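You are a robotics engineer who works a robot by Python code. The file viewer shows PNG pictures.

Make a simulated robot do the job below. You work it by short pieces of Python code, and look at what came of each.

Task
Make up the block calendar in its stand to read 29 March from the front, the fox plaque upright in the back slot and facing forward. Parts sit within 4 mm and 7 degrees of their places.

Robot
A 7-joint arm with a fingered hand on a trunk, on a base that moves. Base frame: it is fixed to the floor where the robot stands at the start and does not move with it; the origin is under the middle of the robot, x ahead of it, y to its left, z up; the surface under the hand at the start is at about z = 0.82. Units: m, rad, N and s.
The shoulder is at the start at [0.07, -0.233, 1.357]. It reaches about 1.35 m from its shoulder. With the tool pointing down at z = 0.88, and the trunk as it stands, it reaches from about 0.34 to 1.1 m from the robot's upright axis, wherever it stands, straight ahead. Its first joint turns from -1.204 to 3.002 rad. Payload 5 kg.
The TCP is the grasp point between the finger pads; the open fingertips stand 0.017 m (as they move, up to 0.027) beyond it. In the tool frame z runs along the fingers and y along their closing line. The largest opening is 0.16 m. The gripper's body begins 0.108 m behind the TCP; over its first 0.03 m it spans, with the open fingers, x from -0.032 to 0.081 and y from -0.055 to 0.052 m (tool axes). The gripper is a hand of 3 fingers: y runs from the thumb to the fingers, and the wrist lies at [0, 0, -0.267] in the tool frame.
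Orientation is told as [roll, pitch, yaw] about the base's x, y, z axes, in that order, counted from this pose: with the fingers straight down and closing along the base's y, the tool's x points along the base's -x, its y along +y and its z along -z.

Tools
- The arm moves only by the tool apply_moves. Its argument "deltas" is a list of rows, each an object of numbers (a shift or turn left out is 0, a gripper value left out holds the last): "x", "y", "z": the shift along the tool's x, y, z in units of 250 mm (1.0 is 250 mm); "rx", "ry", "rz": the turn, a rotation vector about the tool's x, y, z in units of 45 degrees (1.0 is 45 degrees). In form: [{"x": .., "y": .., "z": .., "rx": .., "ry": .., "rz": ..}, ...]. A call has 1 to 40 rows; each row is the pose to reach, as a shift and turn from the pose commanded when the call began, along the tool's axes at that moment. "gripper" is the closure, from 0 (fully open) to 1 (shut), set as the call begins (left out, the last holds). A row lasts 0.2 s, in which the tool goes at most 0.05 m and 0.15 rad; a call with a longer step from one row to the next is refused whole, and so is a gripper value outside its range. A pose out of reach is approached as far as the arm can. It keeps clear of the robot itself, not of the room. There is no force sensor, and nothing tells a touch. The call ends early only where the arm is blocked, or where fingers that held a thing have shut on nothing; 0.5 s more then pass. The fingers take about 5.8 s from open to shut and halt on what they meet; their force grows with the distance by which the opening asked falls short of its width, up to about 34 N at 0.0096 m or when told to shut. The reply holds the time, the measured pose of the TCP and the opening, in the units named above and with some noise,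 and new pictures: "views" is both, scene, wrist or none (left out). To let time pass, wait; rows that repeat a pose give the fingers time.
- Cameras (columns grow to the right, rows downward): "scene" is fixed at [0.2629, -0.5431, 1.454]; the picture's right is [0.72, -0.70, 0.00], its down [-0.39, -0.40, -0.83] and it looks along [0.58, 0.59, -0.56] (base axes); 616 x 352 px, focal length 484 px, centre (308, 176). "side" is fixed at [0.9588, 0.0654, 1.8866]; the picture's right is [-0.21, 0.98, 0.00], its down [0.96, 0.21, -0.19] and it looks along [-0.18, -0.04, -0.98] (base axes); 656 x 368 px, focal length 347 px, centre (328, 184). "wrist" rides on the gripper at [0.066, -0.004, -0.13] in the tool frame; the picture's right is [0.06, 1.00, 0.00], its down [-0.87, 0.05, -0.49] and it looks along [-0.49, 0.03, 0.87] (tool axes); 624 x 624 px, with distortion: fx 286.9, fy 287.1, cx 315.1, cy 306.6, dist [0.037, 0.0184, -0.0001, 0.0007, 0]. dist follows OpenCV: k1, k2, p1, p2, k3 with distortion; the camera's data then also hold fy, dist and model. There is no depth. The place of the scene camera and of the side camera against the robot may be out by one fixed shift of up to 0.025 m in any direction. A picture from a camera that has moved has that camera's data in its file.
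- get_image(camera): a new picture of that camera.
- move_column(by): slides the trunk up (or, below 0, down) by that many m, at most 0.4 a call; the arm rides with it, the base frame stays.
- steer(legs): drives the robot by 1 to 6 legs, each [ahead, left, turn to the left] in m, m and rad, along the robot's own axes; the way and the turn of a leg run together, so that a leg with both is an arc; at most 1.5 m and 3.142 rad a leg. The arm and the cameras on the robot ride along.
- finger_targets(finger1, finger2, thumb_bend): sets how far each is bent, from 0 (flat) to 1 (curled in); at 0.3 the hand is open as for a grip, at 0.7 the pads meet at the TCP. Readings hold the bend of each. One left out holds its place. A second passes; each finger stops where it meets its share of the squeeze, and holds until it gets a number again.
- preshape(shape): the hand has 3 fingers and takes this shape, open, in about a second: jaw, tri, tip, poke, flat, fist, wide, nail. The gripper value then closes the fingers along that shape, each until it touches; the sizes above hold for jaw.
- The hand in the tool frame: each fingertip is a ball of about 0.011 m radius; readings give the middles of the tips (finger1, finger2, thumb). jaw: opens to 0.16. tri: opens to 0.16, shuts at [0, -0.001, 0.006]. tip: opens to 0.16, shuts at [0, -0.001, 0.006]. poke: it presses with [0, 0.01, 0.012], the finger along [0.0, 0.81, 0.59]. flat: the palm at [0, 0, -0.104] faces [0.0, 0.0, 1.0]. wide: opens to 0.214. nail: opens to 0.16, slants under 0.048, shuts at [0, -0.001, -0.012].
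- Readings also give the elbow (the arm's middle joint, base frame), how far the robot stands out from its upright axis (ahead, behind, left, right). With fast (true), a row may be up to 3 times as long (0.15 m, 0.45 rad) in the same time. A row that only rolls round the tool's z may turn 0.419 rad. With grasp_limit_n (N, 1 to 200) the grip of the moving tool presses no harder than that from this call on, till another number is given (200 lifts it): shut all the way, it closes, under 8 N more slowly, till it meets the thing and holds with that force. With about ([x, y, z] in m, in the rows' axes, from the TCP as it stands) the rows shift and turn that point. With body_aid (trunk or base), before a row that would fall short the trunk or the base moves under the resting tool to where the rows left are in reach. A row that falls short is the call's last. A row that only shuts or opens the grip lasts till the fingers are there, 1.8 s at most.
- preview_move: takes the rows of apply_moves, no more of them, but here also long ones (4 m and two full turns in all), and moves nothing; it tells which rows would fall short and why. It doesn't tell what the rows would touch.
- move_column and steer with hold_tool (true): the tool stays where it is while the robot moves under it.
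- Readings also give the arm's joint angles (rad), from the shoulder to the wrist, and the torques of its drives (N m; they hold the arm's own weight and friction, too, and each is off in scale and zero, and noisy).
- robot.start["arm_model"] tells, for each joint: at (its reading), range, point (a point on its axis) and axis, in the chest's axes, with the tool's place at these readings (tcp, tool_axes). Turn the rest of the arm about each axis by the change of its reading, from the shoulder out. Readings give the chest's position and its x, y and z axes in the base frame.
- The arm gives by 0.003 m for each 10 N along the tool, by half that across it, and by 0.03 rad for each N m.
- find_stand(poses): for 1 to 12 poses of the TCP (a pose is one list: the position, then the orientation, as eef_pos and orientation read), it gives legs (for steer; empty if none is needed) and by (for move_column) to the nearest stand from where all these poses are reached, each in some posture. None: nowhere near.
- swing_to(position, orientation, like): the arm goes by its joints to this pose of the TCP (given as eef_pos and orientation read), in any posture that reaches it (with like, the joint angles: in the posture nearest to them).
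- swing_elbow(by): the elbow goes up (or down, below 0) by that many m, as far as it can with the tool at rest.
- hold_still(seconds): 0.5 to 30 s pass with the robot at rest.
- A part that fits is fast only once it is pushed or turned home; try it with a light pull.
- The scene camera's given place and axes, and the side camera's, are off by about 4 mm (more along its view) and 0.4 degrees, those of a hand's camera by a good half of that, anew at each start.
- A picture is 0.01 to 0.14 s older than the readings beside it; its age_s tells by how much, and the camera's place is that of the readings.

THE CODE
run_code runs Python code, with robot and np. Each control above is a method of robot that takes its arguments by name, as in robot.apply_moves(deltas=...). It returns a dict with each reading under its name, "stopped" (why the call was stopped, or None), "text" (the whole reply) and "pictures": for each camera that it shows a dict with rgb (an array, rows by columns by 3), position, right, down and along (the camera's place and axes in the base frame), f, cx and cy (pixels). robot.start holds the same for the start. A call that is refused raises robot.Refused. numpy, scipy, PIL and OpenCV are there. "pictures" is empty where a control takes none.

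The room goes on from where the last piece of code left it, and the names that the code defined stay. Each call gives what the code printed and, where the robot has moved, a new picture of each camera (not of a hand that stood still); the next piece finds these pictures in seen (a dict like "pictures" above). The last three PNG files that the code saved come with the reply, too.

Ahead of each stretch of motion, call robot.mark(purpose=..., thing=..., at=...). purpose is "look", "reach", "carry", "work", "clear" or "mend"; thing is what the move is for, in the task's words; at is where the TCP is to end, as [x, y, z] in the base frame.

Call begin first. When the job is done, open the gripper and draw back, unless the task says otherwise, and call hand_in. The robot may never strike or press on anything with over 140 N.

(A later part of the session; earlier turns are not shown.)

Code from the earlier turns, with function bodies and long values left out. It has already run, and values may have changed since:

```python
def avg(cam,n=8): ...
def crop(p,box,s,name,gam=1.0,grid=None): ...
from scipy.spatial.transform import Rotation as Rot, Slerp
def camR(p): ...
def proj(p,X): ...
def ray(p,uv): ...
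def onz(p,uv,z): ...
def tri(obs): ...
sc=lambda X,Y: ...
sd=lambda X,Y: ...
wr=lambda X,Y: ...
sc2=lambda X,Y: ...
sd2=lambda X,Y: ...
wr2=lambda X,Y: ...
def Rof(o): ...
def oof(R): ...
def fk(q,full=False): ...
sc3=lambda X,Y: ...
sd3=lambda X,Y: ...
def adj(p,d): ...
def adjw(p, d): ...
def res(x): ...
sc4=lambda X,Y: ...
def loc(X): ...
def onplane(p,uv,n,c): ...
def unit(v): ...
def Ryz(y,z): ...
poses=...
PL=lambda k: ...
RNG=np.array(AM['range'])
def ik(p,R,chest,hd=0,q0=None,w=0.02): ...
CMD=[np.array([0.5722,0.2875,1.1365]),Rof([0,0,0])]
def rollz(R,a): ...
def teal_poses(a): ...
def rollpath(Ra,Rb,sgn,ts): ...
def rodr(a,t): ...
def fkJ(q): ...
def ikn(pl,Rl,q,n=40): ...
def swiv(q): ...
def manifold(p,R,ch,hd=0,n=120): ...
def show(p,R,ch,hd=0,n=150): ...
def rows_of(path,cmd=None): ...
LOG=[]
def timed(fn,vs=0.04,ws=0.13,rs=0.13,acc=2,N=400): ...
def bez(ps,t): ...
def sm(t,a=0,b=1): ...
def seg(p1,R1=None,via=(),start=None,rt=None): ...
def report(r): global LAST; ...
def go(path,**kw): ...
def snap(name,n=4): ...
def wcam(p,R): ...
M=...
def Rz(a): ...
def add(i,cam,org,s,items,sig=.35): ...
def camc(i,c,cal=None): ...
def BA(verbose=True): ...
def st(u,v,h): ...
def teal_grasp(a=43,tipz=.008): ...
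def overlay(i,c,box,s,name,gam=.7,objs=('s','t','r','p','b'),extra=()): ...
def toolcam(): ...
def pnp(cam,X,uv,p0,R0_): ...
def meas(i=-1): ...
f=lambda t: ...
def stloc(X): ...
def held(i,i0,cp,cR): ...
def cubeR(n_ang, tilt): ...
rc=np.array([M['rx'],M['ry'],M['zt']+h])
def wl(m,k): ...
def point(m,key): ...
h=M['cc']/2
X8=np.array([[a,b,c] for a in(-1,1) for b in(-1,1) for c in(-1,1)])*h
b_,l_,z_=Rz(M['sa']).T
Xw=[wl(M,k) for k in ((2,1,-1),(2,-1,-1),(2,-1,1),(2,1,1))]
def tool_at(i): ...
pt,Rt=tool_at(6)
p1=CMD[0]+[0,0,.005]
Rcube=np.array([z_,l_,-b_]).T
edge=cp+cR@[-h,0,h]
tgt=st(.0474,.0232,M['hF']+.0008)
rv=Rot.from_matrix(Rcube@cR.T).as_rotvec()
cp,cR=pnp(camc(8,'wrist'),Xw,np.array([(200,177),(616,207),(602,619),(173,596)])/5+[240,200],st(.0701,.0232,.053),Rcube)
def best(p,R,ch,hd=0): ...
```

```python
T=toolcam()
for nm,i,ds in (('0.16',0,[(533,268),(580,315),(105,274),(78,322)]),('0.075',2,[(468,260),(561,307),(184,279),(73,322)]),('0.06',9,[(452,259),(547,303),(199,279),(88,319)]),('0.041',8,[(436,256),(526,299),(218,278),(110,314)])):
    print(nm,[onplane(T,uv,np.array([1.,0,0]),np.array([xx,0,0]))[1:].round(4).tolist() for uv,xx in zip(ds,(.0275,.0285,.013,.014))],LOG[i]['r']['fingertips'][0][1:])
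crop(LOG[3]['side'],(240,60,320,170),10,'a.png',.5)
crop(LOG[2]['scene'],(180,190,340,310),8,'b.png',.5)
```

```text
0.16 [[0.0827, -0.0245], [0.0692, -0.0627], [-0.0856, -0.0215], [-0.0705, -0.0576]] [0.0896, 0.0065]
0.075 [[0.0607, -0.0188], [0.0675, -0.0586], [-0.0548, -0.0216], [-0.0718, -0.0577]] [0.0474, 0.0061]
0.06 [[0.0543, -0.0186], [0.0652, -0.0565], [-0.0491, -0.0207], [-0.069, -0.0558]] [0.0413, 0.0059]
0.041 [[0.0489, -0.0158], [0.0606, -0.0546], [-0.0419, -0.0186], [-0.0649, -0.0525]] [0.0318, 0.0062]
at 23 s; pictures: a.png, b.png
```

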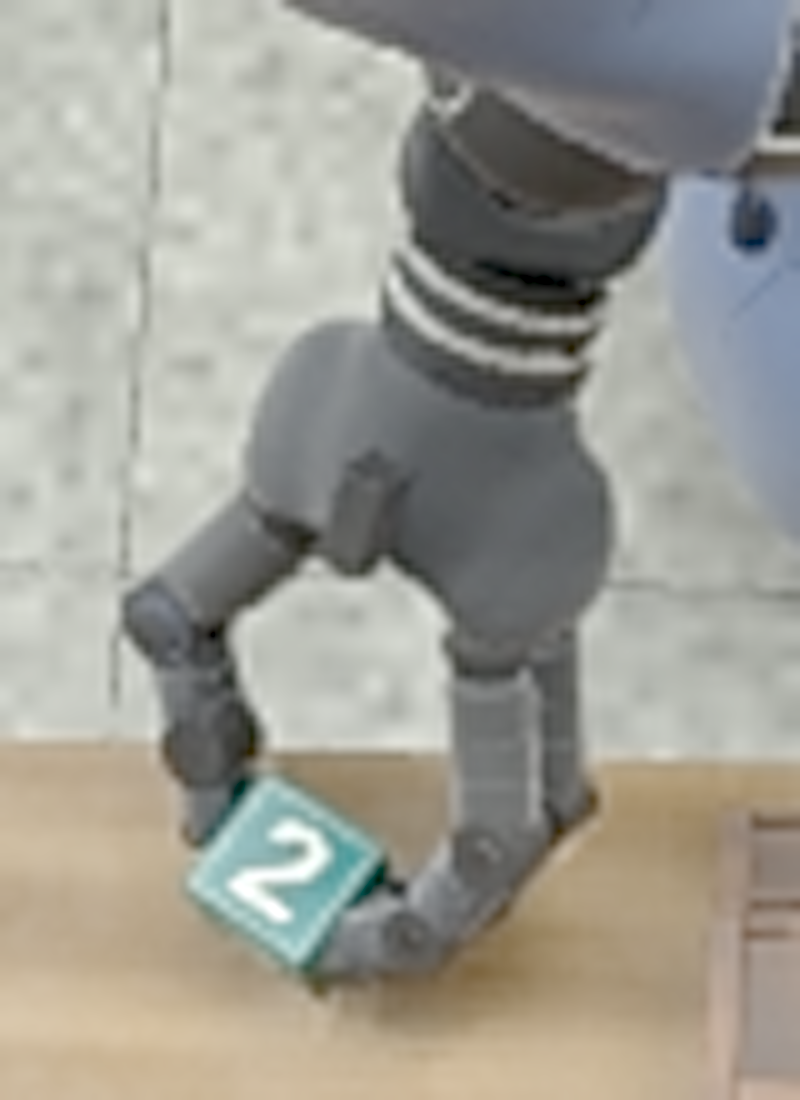

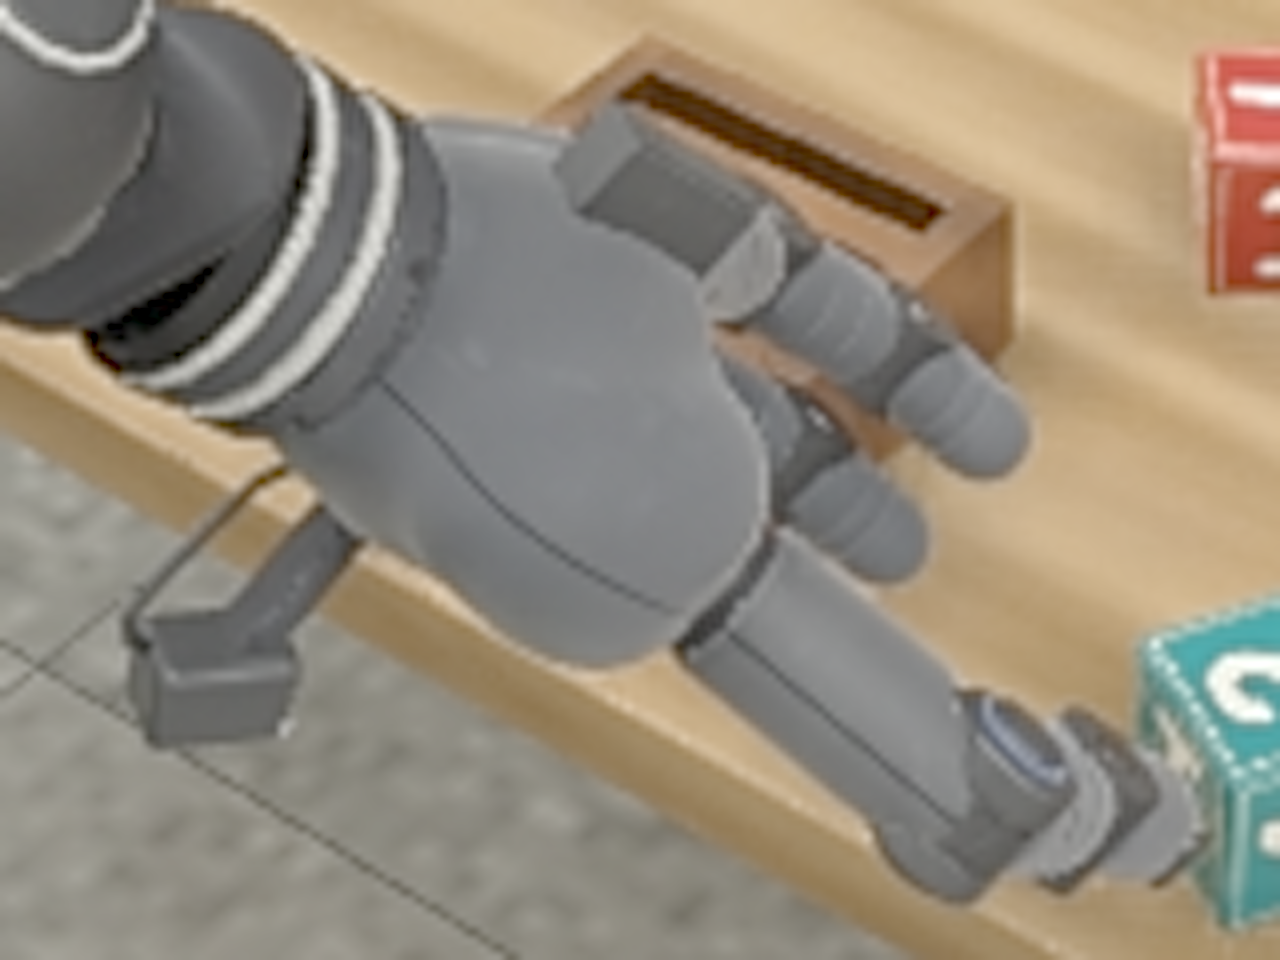

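```python
WS=[.041,.06,.075,.16]
FJ=np.array([[(.0318,.006),(.0489,-.0158),(.0606,-.0546)],[(.0413,.006),(.0543,-.0186),(.0652,-.0565)],[(.048,.006),(.0607,-.0188),(.0675,-.0586)],[(.09,.006),(.0827,-.0245),(.0692,-.0627)]])
TJ=np.array([[(-.031,.005),(-.0419,-.0186),(-.0649,-.0525)],[(-.042,.005),(-.0491,-.0207),(-.069,-.0558)],[(-.049,.005),(-.0548,-.0216),(-.0718,-.0577)],[(-.092,.005),(-.0856,-.0215),(-.0705,-.0576)]])
def hand(w):
    out=[]
    for nm,J,x,by in (('f1',FJ,.015,.035),('f2',FJ,-.015,.035),('th',TJ,0,-.035)):
        P=[[x]+[np.interp(w,WS,J[:,j,k]) for k in (0,1)] for j in range(3)]+[[x,by,-.12]]; rr=[.0112,.0135,.0155,.015]
        for j in range(3):
            for t in np.linspace(0,1,5,endpoint=False): out.append((nm+str(j),np.array(P[j])*(1-t)+np.array(P[j+1])*t,rr[j]*(1-t)+rr[j+1]*t))
    for y in (-.022,.022): out.append(('palm',np.array([0,y,-.138]),.036))
    out+=[('cam',np.array([.072,-.004,-.141]),.026),('stub',np.array([-.045,0,-.13]),.02),('wrist',np.array([0,0,-.2]),.04),('wrist',np.array([0,0,-.267]),.055)]
    return out
def sbox(n,u0,u1,v0,v1,h0,h1): return (n,st((u0+u1)/2,(v0+v1)/2,(h0+h1)/2),Rz(M['sa']),np.abs([u1-u0,v1-v0,h1-h0])/2)
def env():
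    m=M; B=[('table',np.array([.95,0.2,m['zt']-.02]),Rz(m['sa']),np.array([.36,.62,.02]))]
    for s in (1,-1): B+=[sbox('lowwall',0,m['uS'],s*m['wi'],s*m['wo'],0,m['h1']),sbox('upwall',m['uS'],m['uB'],s*m['wi'],s*m['wo'],0,m['h2'])]
    w=m['wi']; B+=[sbox('back',m['uW'],m['uB'],-w,w,0,m['h2']),sbox('rail',m['uR0'],m['uR1'],-w,w,0,.0395),sbox('shelf',m['uS'],m['uR0'],-w,w,0,m['hF']),sbox('lip',m['uS'],m['uL'],-w,w,0,m['hL']),sbox('tray',0,m['uS'],-w,w,0,m['hl']),sbox('teal',.047,.092,.001,.046,.0315,.0765)]
    c2=camc(0,'side')
    for n,a,b in (('blue',(243.8,215.5),(273.2,207.2)),('green',(385.7,208),(413.8,196.7))):
        a,b=onz(c2,a,.84),onz(c2,b,.84); B.append((n,(a+b)/2-[0,0,.01],Rz(np.arctan2(*(b-a)[[1,0]])),np.array([.047,.011,.0105])))
    return B
ENV=env()
def clear(p,R,w,n=3,B=None):
    H=hand(w); X=p+np.array([s[1] for s in H])@R.T; rr=np.array([s[2] for s in H]); out=[]
    for nm,c,Rb,hs in (B or ENV):
        q=np.abs((X-c)@Rb)-hs; d=np.linalg.norm(np.maximum(q,0),axis=1)+np.minimum(q.max(1),0)-rr; i=d.argmin(); out.append((round(float(d[i])*1000,1),nm,H[i][0]))
    return sorted(out)[:n]
rc=np.array([M['rx'],M['ry'],M['zt']+h])
def cpose(c,ang,tl,up=.004,side=.004):
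    R=cubeR(ang,np.radians(tl)); xv=np.cross(R[:,1],-z_); return c+up*z_+np.sign(tl)*side*xv-.0055*R[:,2],R
print('now',clear(*tool_at(8),.06))
for tl in (55,50,45,40,-30,-35): print('pick',tl,clear(*cpose(rc,M['ra'],tl),.062))
fc=st(.0697,-.023,M['hF']+h)
for tl in (55,50,45,-35,-45): print('final',tl,clear(*cpose(fc,M['sa']+np.pi,tl),.043),clear(*cpose(fc,M['sa']+np.pi,tl),.06))
```

```text
now [(4.5, 'upwall', 'th0'), (6.4, 'teal', 'f10'), (6.9, 'lip', 'f20')]
pick 55 [(-1.1, 'upwall', 'f11'), (2.6, 'table', 'f10'), (8.0, 'back', 'f11')]
pick 50 [(-1.6, 'upwall', 'f11'), (3.4, 'table', 'f10'), (7.8, 'back', 'f11')]
pick 45 [(-2.3, 'upwall', 'f11'), (4.2, 'table', 'f10'), (7.5, 'back', 'f11')]
pick 40 [(-2.8, 'upwall', 'f11'), (5.2, 'table', 'f10'), (6.8, 'back', 'f11')]
pick -30 [(7.2, 'table', 'f20'), (27.2, 'upwall', 'f10'), (27.3, 'back', 'f10')]
pick -35 [(6.2, 'table', 'f20'), (28.2, 'upwall', 'f10'), (28.6, 'back', 'f10')]
final 55 [(-0.1, 'lip', 'f10'), (0.7, 'upwall', 'f10'), (3.8, 'shelf', 'f10')] [(2.1, 'back', 'th0'), (6.0, 'lip', 'f10'), (7.1, 'upwall', 'f10')]
final 50 [(0.5, 'lip', 'f10'), (0.5, 'upwall', 'f10'), (4.5, 'shelf', 'f10')] [(2.1, 'back', 'th0'), (6.4, 'lip', 'f10'), (6.5, 'upwall', 'f10')]
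final 45 [(-0.1, 'upwall', 'f10'), (1.3, 'lip', 'f10'), (5.3, 'shelf', 'f10')] [(2.1, 'back', 'th0'), (6.0, 'upwall', 'f10'), (6.9, 'lip', 'f10')]
final -35 [(1.7, 'teal', 'f20'), (3.0, 'lip', 'f20'), (5.8, 'back', 'th0')] [(2.2, 'back', 'th0'), (8.2, 'lip', 'f20'), (8.3, 'rail', 'th0')]
final -45 [(1.3, 'lip', 'f20'), (2.8, 'teal', 'f20'), (5.3, 'shelf', 'f20')] [(2.1, 'back', 'th0'), (6.9, 'lip', 'f20'), (8.3, 'rail', 'th0')]
at 23 s; pictures: none, as the robot has not moved
```

```python
REDB=('red',rc,Rz(M['ra']),np.ones(3)*h)
p1,R1=cpose(rc,M['ra'],56,.005,0.); p1=p1-.0015*R1[:,1]
print('pick',clear(p1,R1,.058),clear(p1,R1,.043))
pre=p1+[0,0,.045]-.02*R1[:,2]
p0,Ra=CMD[0].copy(),CMD[1].copy()
fA=seg(pre,R1,via=[p0-Ra[:,2]*.07+[0,0,.06],(p0+pre)/2+[-.01,0,.10],pre+[-.005,-.005,.05]],rt=(.12,.95))
pathA=timed(fA,vs=.03,ws=.145); print(len(pathA)); 
for p,R in pathA[::2]: print(p,clear(p,R,.06,2,ENV+[REDB]))
for c2,a2 in (((.80,-.12),175),((.78,-.135),185),((.76,-.145),190)):
    c2=np.r_[c2,rc[2]]; a2=np.radians(a2)
    p2,R2=cpose(c2,a2,-34,0,.005); p3,R3=cpose(c2,a2,55,.004,.005); p4,R4=cpose(fc,M['sa']+np.pi,-35,.005,.004)
    print(c2,clear(p2,R2,.062),clear(p3,R3,.062),best(p2,R2,[.005,0,1.355]))
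    up=np.array([0,0,.04])
    print(robot.preview_move(deltas=rows_of(pathA[3::4]+[(pre,R1),(p1,R1),(p1+up,R1),(p2+up,R2),(p2,R2),(p3,R3),(p3+2*up,R3),(p4+up*1.5,R4),(p4,R4)]))['text'])
```

```text
pick [(-0.5, 'upwall', 'f11'), (3.5, 'table', 'f10'), (9.0, 'back', 'f11')] [(2.6, 'upwall', 'f11'), (3.5, 'table', 'f10'), (12.1, 'back', 'f11')]
23
[0.685  0.0205 0.8933] [(7.3, 'teal', 'th0'), (12.9, 'upwall', 'th0')]
[0.6809 0.0119 0.9417] [(30.2, 'teal', 'th0'), (55.9, 'upwall', 'f20')]
[ 0.6964 -0.0028  0.9663] [(52.3, 'teal', 'f20'), (71.1, 'upwall', 'f20')]
[ 0.7113 -0.0135  0.9732] [(56.6, 'teal', 'f20'), (72.8, 'upwall', 'f20')]
[ 0.7258 -0.0233  0.9753] [(57.2, 'teal', 'f20'), (72.3, 'upwall', 'f20')]
[ 0.7401 -0.0327  0.9745] [(56.6, 'teal', 'f20'), (71.8, 'upwall', 'f20')]
[ 0.7542 -0.0418  0.9716] [(56.1, 'teal', 'f20'), (66.4, 'upwall', 'f10')]
[ 0.7683 -0.0508  0.9667] [(56.6, 'teal', 'f20'), (60.7, 'upwall', 'f10')]
[ 0.7825 -0.0598  0.9597] [(55.6, 'upwall', 'f10'), (58.1, 'back', 'f10')]
[ 0.7971 -0.0689  0.9496] [(50.0, 'upwall', 'f10'), (52.7, 'back', 'f10')]
[ 0.8134 -0.0785  0.9318] [(42.9, 'upwall', 'f10'), (44.7, 'red', 'f10')]
[ 0.8227 -0.0817  0.9068] [(20.2, 'red', 'f10'), (28.2, 'upwall', 'f10')]
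[ 0.8    -0.12    0.8425] [(2.4, 'table', 'f20'), (7.0, 'upwall', 'f21'), (12.8, 'blue', 'th0')] [(2.6, 'table', 'f10'), (3.8, 'blue', 'th0'), (53.6, 'upwall', 'f20')] m 0.12 [ 1.74 -0.06 -2.44  1.34 -1.35  0.29 -0.2 ]
every row is in reach
fingertips at the last pose, as now bent (base frame): [[0.661, -0.037, 0.888], [0.657, -0.013, 0.871], [0.74, -0.009, 0.88]]
[ 0.78   -0.135   0.8425] [(2.4, 'table', 'f20'), (23.4, 'upwall', 'f22'), (23.7, 'blue', 'th0')] [(2.6, 'table', 'f10'), (18.5, 'blue', 'th0'), (71.9, 'upwall', 'f20')] m 0.13 [ 1.78 -0.02 -2.44  1.51 -1.31  0.15 -0.23]
every row is in reach
fingertips at the last pose, as now bent (base frame): [[0.661, -0.037, 0.888], [0.657, -0.013, 0.871], [0.74, -0.009, 0.88]]
[ 0.76   -0.145   0.8425] [(2.4, 'table', 'f20'), (31.7, 'teal', 'stub'), (33.4, 'upwall', 'f22')] [(2.6, 'table', 'f10'), (37.0, 'blue', 'th0'), (81.8, 'upwall', 'f20')] m 0.13 [ 1.79  0.01 -2.43  1.62 -1.29  0.07 -0.24]
every row is in reach
fingertips at the last pose, as now bent (base frame): [[0.661, -0.037, 0.888], [0.657, -0.013, 0.871], [0.74, -0.009, 0.88]]
at 23 s; pictures: scene, wrist, side
```

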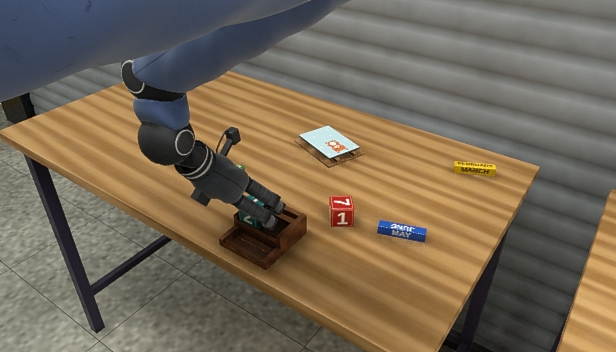

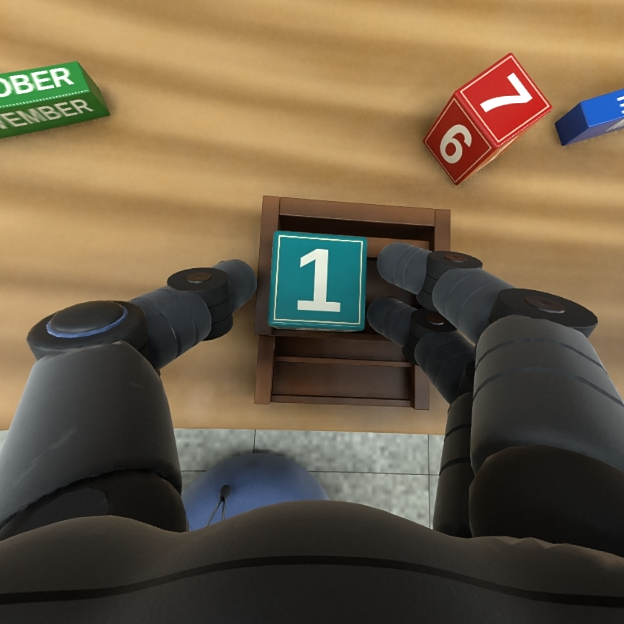

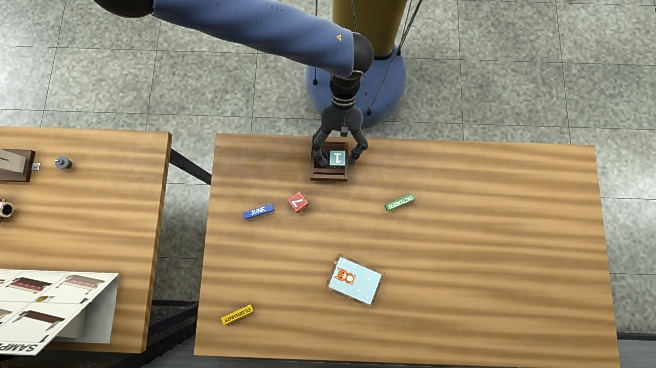

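```python
p1,R1=cpose(rc,M['ra']+np.radians(6),56,.005,0.002); p1=p1-.0005*R1[:,1]
print('pick',clear(p1,R1,.06,4,ENV+[REDB]),clear(p1,R1,.043))
CMD[0]=CMD[0]+[0,.0018,0]
pre=p1+[0,0,.04]-.02*R1[:,2]
p0,Ra=CMD[0].copy(),CMD[1].copy()
fA=seg(pre,R1,via=[p0-Ra[:,2]*.06+[0,0,.04],p0+[0,-.005,.12],(p0+pre)/2+[0.02,-.01,.10],pre+[-.005,-.005,.05]],rt=(.15,.95))
pathA=timed(fA,vs=.03,ws=.145); print(len(pathA),[clear(p,R,.06,1,ENV+[REDB])[0] for p,R in pathA[:4]],min(clear(p,R,.06,1,ENV+[REDB])[0] for p,R in pathA[4:]))
robot.mark(purpose='reach',thing='red number cube (9)',at=[float(v) for v in p1])
r=go(pathA); e=snap('red pre'); print(meas()[0]-CMD[0])
overlay(-1,'wrist',(240,130,560,330),4,'a.png',.6,objs='sr')
overlay(-1,'scene',(210,170,310,275),11,'b.png',.7,objs='')
```

```text
pick [(3.5, 'table', 'f10'), (5.0, 'upwall', 'f11'), (6.0, 'red', 'f10'), (13.7, 'back', 'f21')] [(3.5, 'table', 'f10'), (8.7, 'upwall', 'f11'), (16.8, 'back', 'f21')]
23 [(6.5, 'teal', 'f10'), (7.3, 'teal', 'f20'), (27.8, 'teal', 'f20'), (45.6, 'teal', 'f20')] (16.2, 'red', 'f10')
t 27.6 stopped None | pos [0.8226, -0.0826, 0.9048] err mm [0.  1.4 3. ] rot err [-0.002  0.001  0.003] w 0.06
   tips [[0.0152, 0.0413, 0.0059], [-0.0153, 0.0391, 0.0057], [-0.0002, -0.0422, 0.0048]] bend [0.55, 0.55, 0.55] 
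   q [1.295, 0.92, -1.749, 1.897, -0.253, -0.147, -0.248] tau [39.08, 5.32, 22.91, 5.94, 2.65, 0.49, -0.28] 
   chest [0.0057, -0.0069, 1.3568] base [0.0023, 0.0017, 0.003]
10 red pre cam in read tool [ 0.0674 -0.0046 -0.129 ] in cmd tool [ 0.064  -0.0042 -0.1299]
[0.0001 0.0013 0.0014]
at 28 s; pictures: scene, wrist, side, a.png, b.png
```

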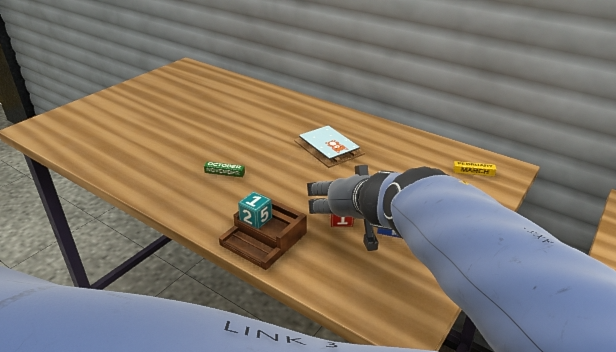

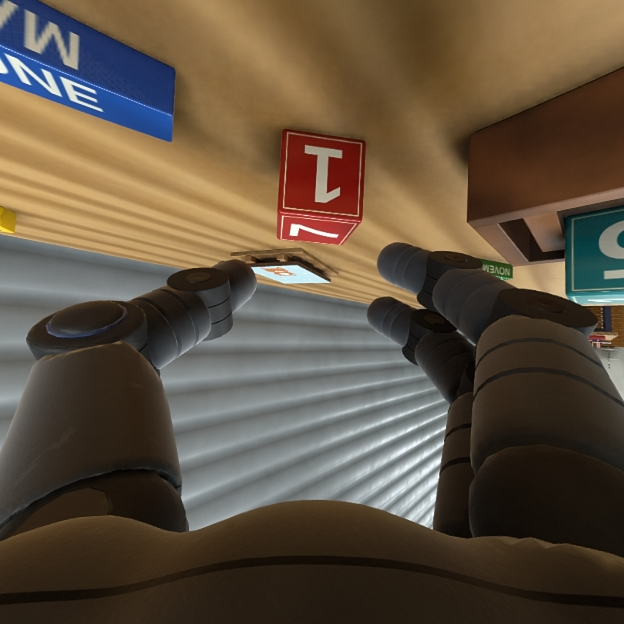

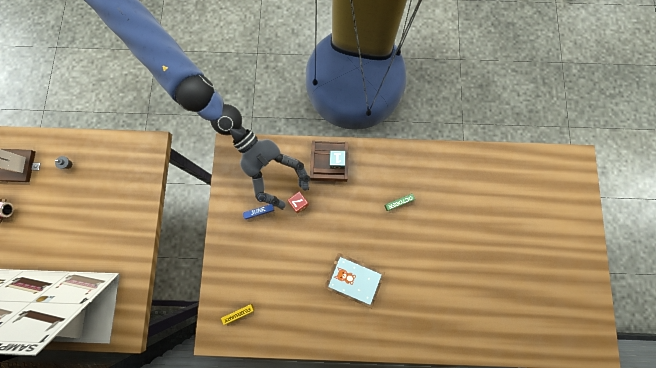

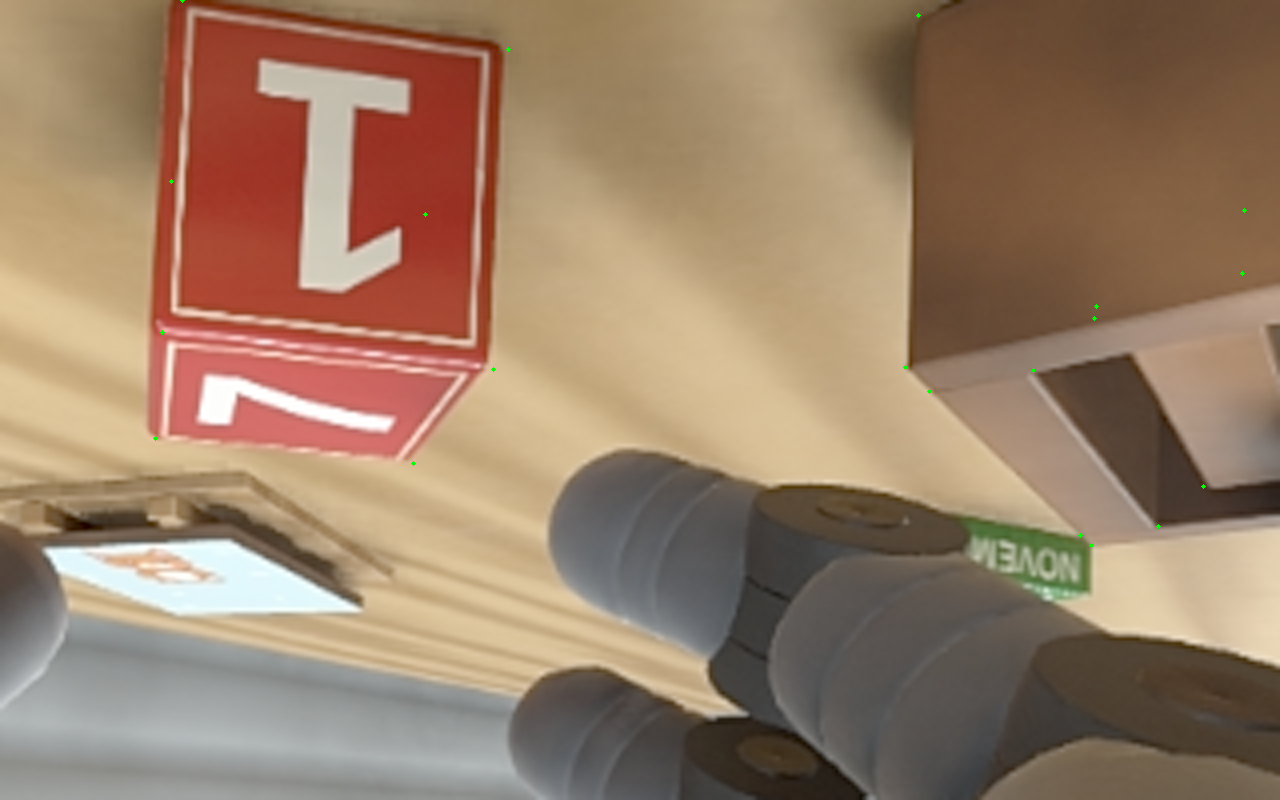

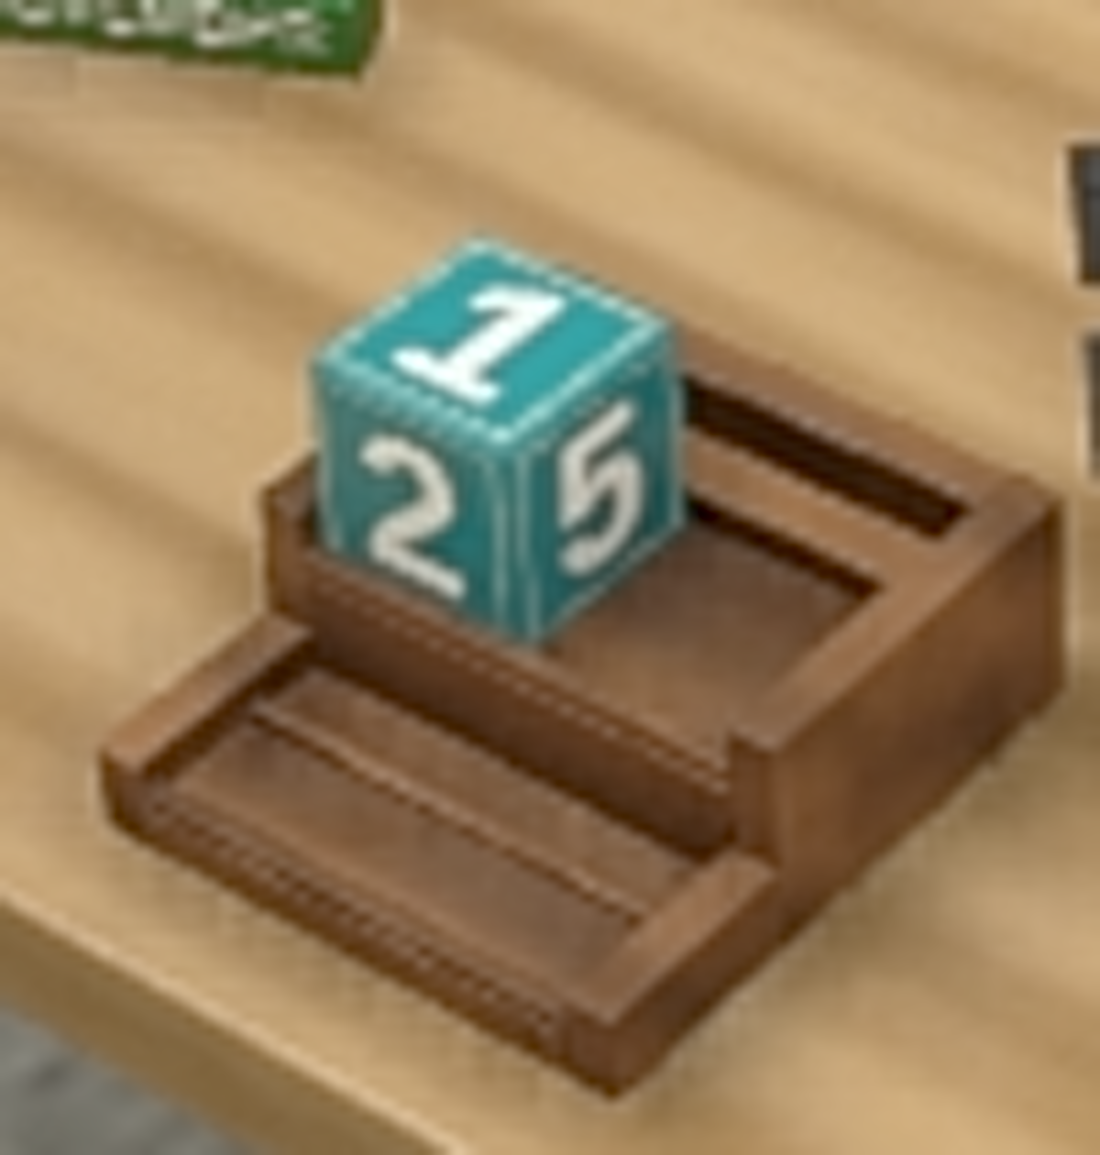

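```python
add(10,'wrist',(240,130),4,{'wr -1 2 -1':(191,12),'wr 1 2 -1':(487,53),'wr 1 2 1':(472,345),'wr -1 2 1':(174,312),'wr -1 1 2':(171,345),'wr 1 1 2':(464,375),'wr 1 -1 2':(398,457),'wr -1 -1 2':(165,436)},.3)
add(10,'wrist',(240,130),4,{'s uB -wo 0':(919,17),'s uB -wo h2':(908,368),'s uB -wi h2':(931,392),'s uW -wi h2':(1036,372),'s uW wi h2':(1158,527),'s uR1 wi hR':(1207,489),'s uB wo h2':(1091,545),'p 1 -1':(230,539),'p -1 -1':(364,609),'p -1 1':(180,615)},.5)
BA(); ENV=env()
rc=np.array([M['rx'],M['ry'],M['zt']+h]); REDB=('red',rc,Rz(M['ra']),np.ones(3)*h)
pt,Rt=tool_at(10); print((pt-CMD[0])*1000); CMD[0]=pt
p1,R1=cpose(rc,M['ra']+np.radians(6),56,.005,0.002); p1=p1-.0005*R1[:,1]
path=timed(seg(p1,R1,via=[p1+[0,0,.025]]),vs=.018)
for p,R in path: print(clear(p,R,.06,3,ENV+[REDB]))
r=go(path); r=go([tuple(CMD)],gripper=1.0,grasp_limit_n=14); e=snap('red grasp1')
overlay(-1,'wrist',(220,190,520,380),4,'a.png',.6,objs='sr')
```

```text
cost 164.673865733662 691
zt 819.5(0.7), sx 627.4(0.5), sy -13.2(0.3), sa 10.4(0.1), wo 56.3(0.1), wi 46.4(0.1), h1 18.9(0.2), h2 45.2(0.2), uS 42.8(0.1), uB 123.5(0.3), uW 112.3(0.3), uR0 93.5(0.4), uR1 106.1(0.3), hR 39.1(0.3), hF 31.7(0.3), uL 46.5(0.2), hL 36.1(0.3), ul 4.6(0.1), hl 13.0(0.2), ur0 25.9(0.1), ur1 29.7(0.1), hf 10.4(0.3), c 43.8(0.1), tx 691.4(0.6), ty -193.6(0.5), ta 159.6(0.2), rx 836.2(0.7), ry -65.1(0.4), ra 138.9(0.1), px 1021.4(1.0), py 145.4(0.6), pa -100.2(0.2), pH 130.2(0.5), pW 91.4(0.5), ph 19.7(0.4), bx 1182.9(1.4), by -161.4(0.8), ba 37.2(0.4), bL 92.6(0.6), bw 20.2(0.5), cc 44.8(0.1), cw 39.0(0.1)
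sh [ -1.  -11.9 -13.3]; scene [ 0.1  0.5  0.7 -4.8 -2.9 -2.3]; side [-0.1 -0.8 -1.  -1.3  1.5  1.3]; wrist [ 0.4  1.2  0.  -0.8 -1.5 -3.1]; pp [ 0.1 -0. ]; v0 [ 0.7 -0.  -0.4 -0.   0.5  0.3]; v1 [-0.9  0.1  0.4  0.6 -0.5  1.1]; v2 [-0.1  0.3 -0.7 -0.2  0.1 -0.7]; v4 [ 0.3  0.4  1.3 -0.1  0.1 -0. ]; v5 [ 0.   0.6 -0.8 -0.2 -0.4 -0.4]; v6 [-0.2 -0.7 -0.3  0.2 -0.  -0.3]; v7 [ 0.1  0.1 -0.2  0.1 -0.1 -0.2]; v8 [-0.  -0.1  0.1  0.3 -0.1  0.2]; v10 [ 0.2 -0.4  0.6 -0.8  0.1 -0.5]; 
  out (1, 'wrist', ('r', -1.0, 1.0, 1.0)) [-0.2  1.1]
  out (10, 'wrist', ('s', 'uB', '-wo', '0')) [ 0.1 -1.6]
[0.2984 1.9273 1.0388]
[(14.6, 'red', 'f10'), (23.4, 'upwall', 'f10'), (29.8, 'back', 'f10')]
[(8.8, 'red', 'f10'), (17.6, 'upwall', 'f10'), (24.7, 'back', 'f10')]
[(6.0, 'red', 'f10'), (9.4, 'upwall', 'f11'), (17.7, 'back', 'f11')]
[(5.8, 'upwall', 'f11'), (6.0, 'red', 'f10'), (15.0, 'back', 'f11')]
[(5.5, 'upwall', 'f11'), (6.0, 'red', 'f10'), (8.1, 'table', 'f10')]
[(3.5, 'table', 'f10'), (5.5, 'upwall', 'f11'), (6.0, 'red', 'f10')]
t 29.3 stopped None | pos [0.8317, -0.0723, 0.8507] err mm [-1.1 -1.6  0.7] rot err [-0.002  0.001  0.   ] w 0.06
   tips [[0.0152, 0.0413, 0.0059], [-0.0153, 0.0391, 0.0057], [-0.0002, -0.0422, 0.0048]] bend [0.55, 0.55, 0.55] 
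   q [1.239, 0.869, -1.773, 1.819, -0.188, -0.134, -0.297] tau [40.76, 5.65, 22.85, 6.91, 2.41, 0.55, -0.24] 
   chest [0.0058, -0.0067, 1.3565] base [0.0023, 0.0017, 0.003]
t 30.8 stopped None | pos [0.8318, -0.0725, 0.8508] err mm [-1.  -1.8  0.8] rot err [-0.002  0.001  0.   ] w 0.0414
   tips [[0.0156, 0.0316, 0.006], [-0.0147, 0.0301, 0.0056], [-0.0005, -0.0309, 0.0036]] bend [0.6, 0.6, 0.6] 
   q [1.241, 0.869, -1.773, 1.819, -0.188, -0.134, -0.295] tau [40.76, 4.77, 22.8, 6.7, 2.6, 0.58, -0.29] 
   chest [0.0059, -0.0067, 1.3565] base [0.0023, 0.0017, 0.003]
11 red grasp1 cam in read tool [ 0.0663 -0.0055 -0.1311] in cmd tool [ 0.0664 -0.0057 -0.1334]
at 31 s; pictures: scene, wrist, side, a.png
```

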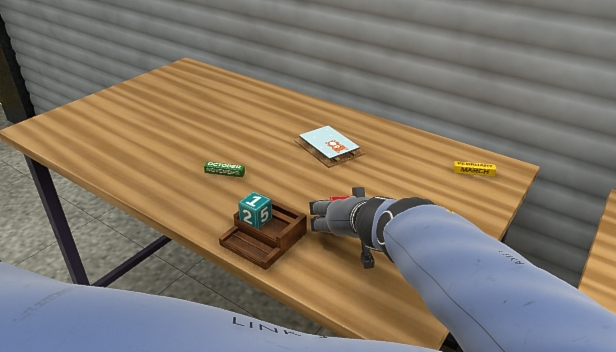

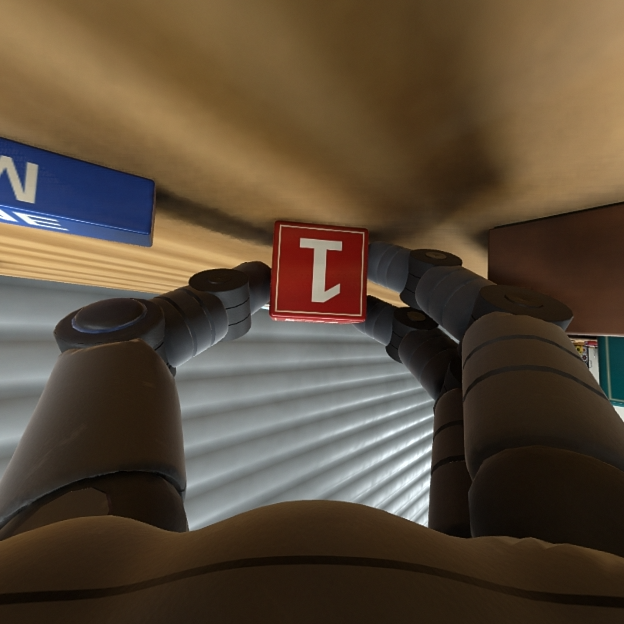

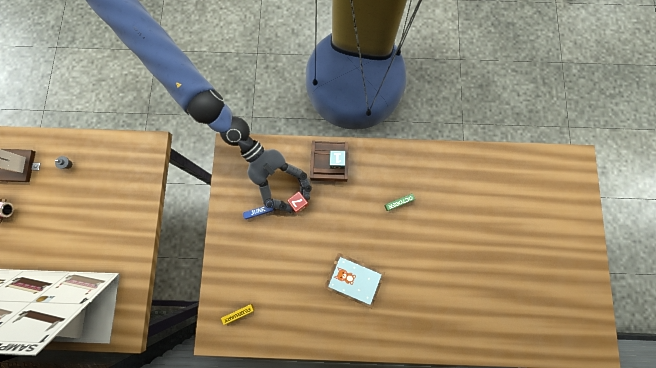

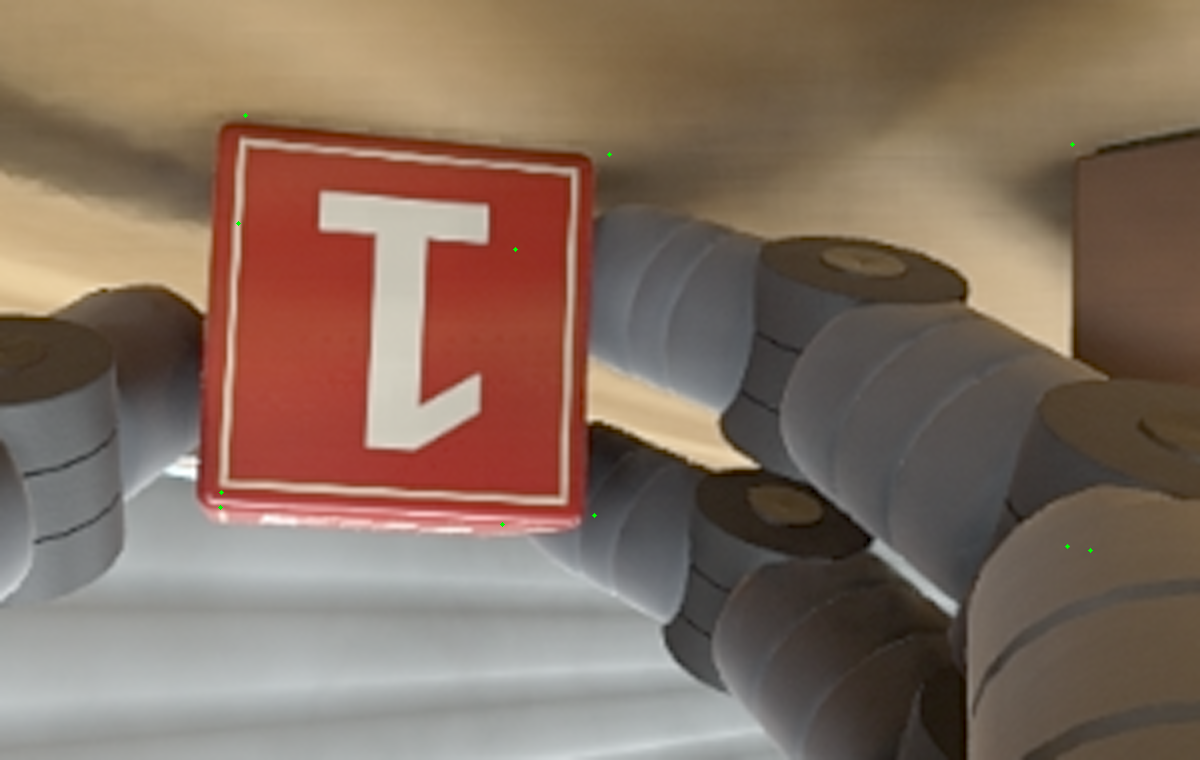

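```python
X1=[wl(M,k) for k in ((-1,2,-1),(1,2,-1),(1,2,1),(-1,2,1))]
gp,gR=pnp(toolcam(),X1,np.array([(243,142),(577,171),(563,501),(224,485)])/4+[220,190],R1.T@(rc-p1),R1.T@Rz(M['ra']+np.radians(6))); print(gp)
a2=np.radians(188); c2=np.array([.77,-.14,M['zt']+h+.0003]); n2=Rz(a2)[:,0]
Rc2=np.array([n2,z_,np.cross(n2,z_)]).T
R2=Rc2@gR.T; p2=c2-R2@gp; print(R2,clear(p2,R2,.043),clear(p2,R2,.062))
p0=CMD[0].copy()
f=seg(p2,R2,via=[p0+[0,0,.05],p2+[0.005,0,.05]],rt=(.08,.92)); path=timed(f,vs=.02,ws=.145)
print(len(path),[round((min((p+R@gp+X8@(R@gR).T)[:,2])-M['zt'])*1000,1) for p,R in path], min(clear(p,R,.043,1)[0] for p,R in path[:-1]))
pv=robot.preview_move(deltas=rows_of(path)); print(pv['text'])
if pv['text'].startswith('every') and clear(p2,R2,.043)[0][0]>0.5:
    robot.mark(purpose='carry',thing='red number cube (9)',at=[float(v) for v in p2])
    r=go(path); e=snap('red down1')
    overlay(-1,'wrist',(220,190,520,380),4,'a.png',.6,objs='s')
    overlay(-1,'scene',(300,200,400,280),12,'b.png',.6,objs='s',extra=c2+X8@Rc2.T)
```

```text
pnp rms 0.12 d mm [-0.4 -0.2  1.5] deg [4.3 1.5 2.4]
[0.0026 0.0003 0.0115]
[[ 0.1573 -0.9875 -0.    ]
 [-0.8294 -0.1321 -0.5427]
 [ 0.536   0.0854 -0.8399]] [(9.4, 'table', 'f20'), (34.6, 'upwall', 'f22'), (40.0, 'blue', 'th0')] [(10.2, 'table', 'f20'), (32.5, 'blue', 'th0'), (34.8, 'upwall', 'f22')]
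16 [np.float64(5.1), np.float64(16.2), np.float64(21.1), np.float64(21.9), np.float64(21.8), np.float64(21.6), np.float64(21.4), np.float64(21.4), np.float64(21.6), np.float64(22.1), np.float64(22.6), np.float64(23.0), np.float64(22.3), np.float64(17.4), np.float64(6.6), np.float64(0.3)] (9.4, 'upwall', 'f11')
every row is in reach
fingertips at the last pose, as now bent (base frame): [[0.74, -0.153, 0.856], [0.738, -0.128, 0.84], [0.8, -0.131, 0.844]]
t 34.4 stopped None | pos [0.7692, -0.133, 0.8507] err mm [-0.6 -1.4  0.3] rot err [ 0.002 -0.002  0.005] w 0.0414
   tips [[0.0146, 0.0302, 0.0056], [-0.0147, 0.0301, 0.0056], [-0.0005, -0.0309, 0.0036]] bend [0.6, 0.6, 0.6] 
   q [1.798, 0.007, -2.424, 1.545, -1.307, 0.185, -0.312] tau [49.94, -0.26, 13.07, -3.77, -1.32, 0.2, -0.25] 
   chest [0.0072, -0.0022, 1.3565] base [0.0023, 0.0017, 0.003]
12 red down1 cam in read tool [ 0.067 -0.005 -0.13 ] in cmd tool [ 0.0685 -0.0037 -0.1295]
at 34 s; pictures: scene, wrist, side, a.png, b.png
```

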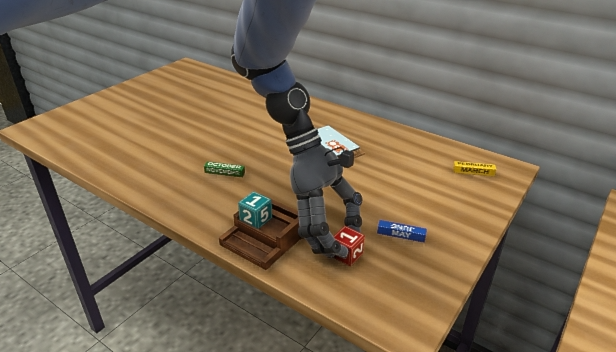

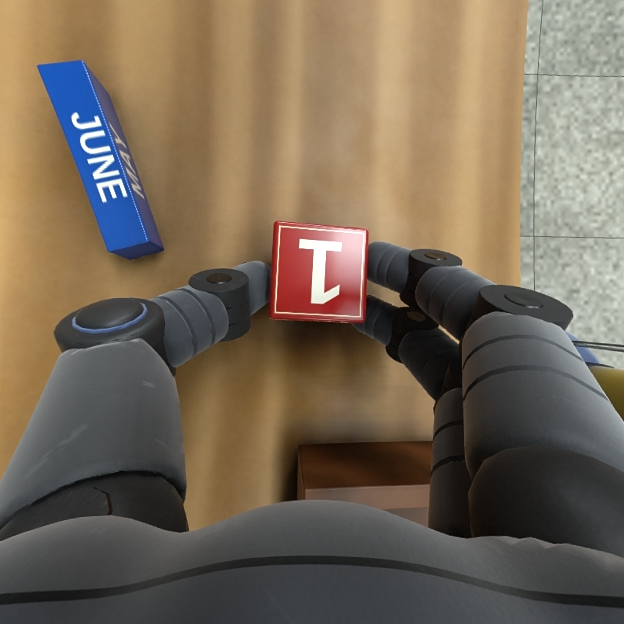

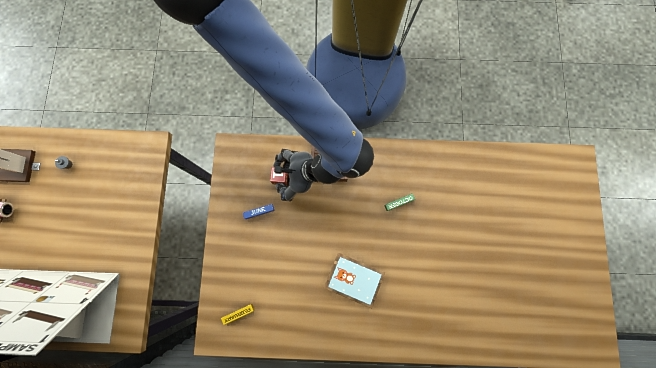

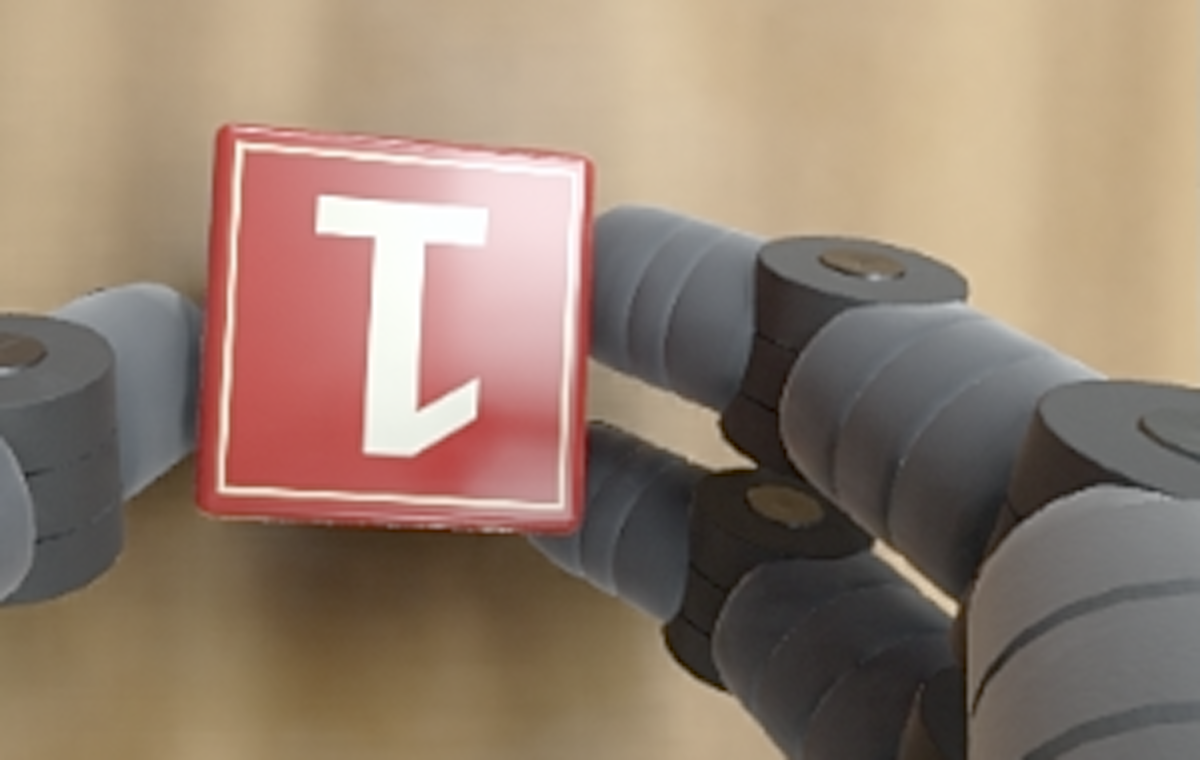

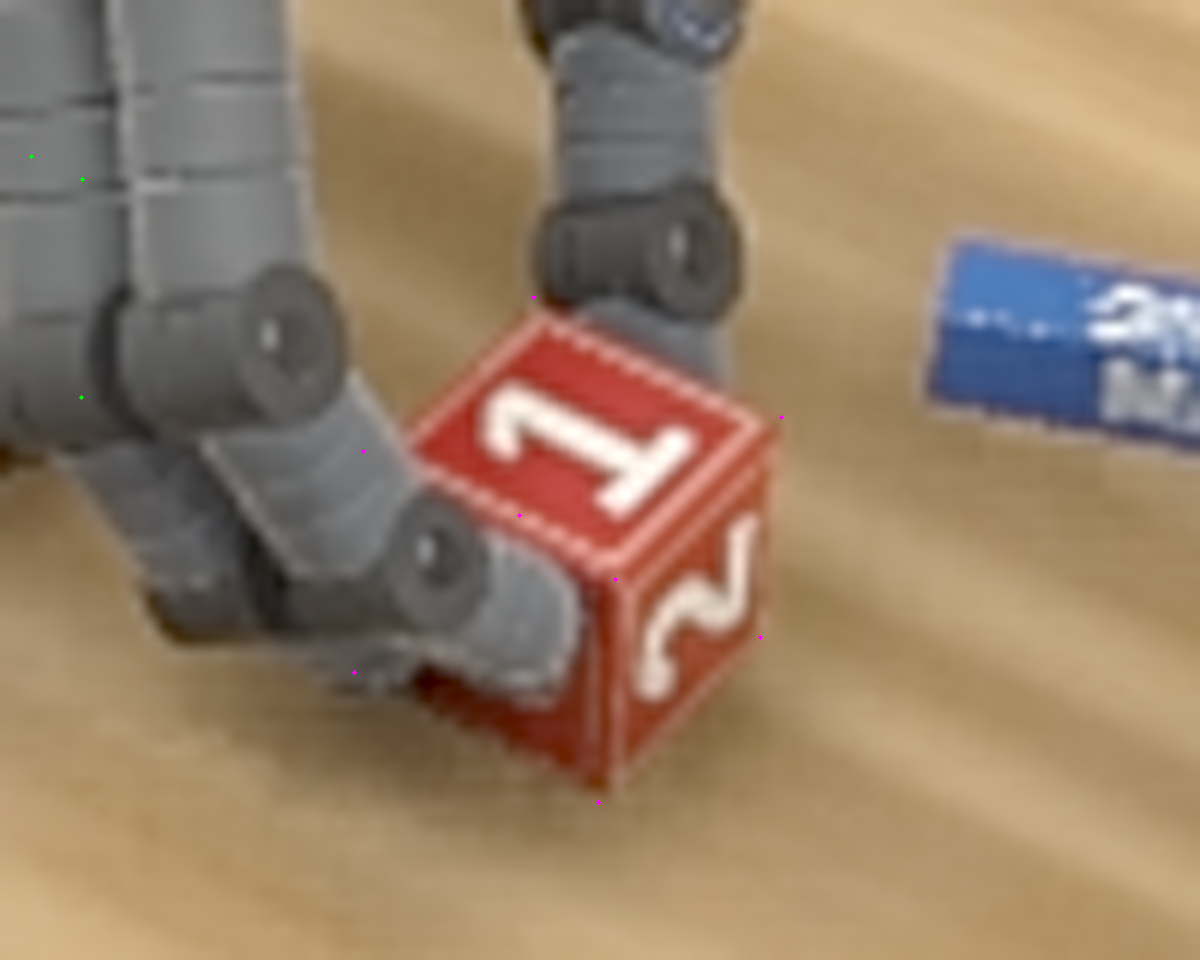

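```python
c2m=np.array([c2[0]-.0003,c2[1]-.0005,M['zt']+h])
p3,R3=cpose(c2m,a2,55,.0045,.0045); RB2=('red',c2m,Rz(a2),np.ones(3)*h)
f=seg(p3,R3,via=[(CMD[0]+p3)/2+[0,0,.012]]); path=[tuple(CMD)]+timed(f,vs=.02,ws=.145)
print(len(path),[clear(p,R,.062,1,ENV+[RB2])[0][:2] for p,R in path])
robot.mark(purpose='reach',thing='red number cube (9)',at=[float(v) for v in p3])
r=go(path,gripper=0.61); e=snap('red pre2')
overlay(-1,'wrist',(220,190,420,360),6,'a.png',.6,objs='',extra=c2m+X8@Rc2.T)
```

```text
14 [(6.9, 'red'), (7.0, 'red'), (7.2, 'red'), (7.4, 'red'), (7.6, 'red'), (7.8, 'red'), (8.0, 'red'), (8.2, 'red'), (8.3, 'red'), (8.4, 'red'), (8.4, 'red'), (6.1, 'table'), (4.1, 'table'), (3.1, 'table')]
t 38.7 stopped None | pos [0.7705, -0.1509, 0.8505] err mm [-0.5 -1.5  1. ] rot err [0.001 0.005 0.004] w 0.0611
   tips [[0.015, 0.0409, 0.0059], [-0.0153, 0.0406, 0.006], [-0.0008, -0.0424, 0.0041]] bend [0.55, 0.55, 0.55] 
   q [1.463, 0.838, -2.011, 1.56, -0.424, 0.702, -0.775] tau [43.49, 1.01, 21.22, 1.55, 1.53, 1.19, -0.3] 
   chest [0.0047, -0.0056, 1.3557] base [0.0023, 0.0017, 0.003]
13 red pre2 cam in read tool [ 0.0667 -0.0036 -0.1284] in cmd tool [ 0.067  -0.0036 -0.13  ]
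at 39 s; pictures: scene, wrist, side, a.png
```

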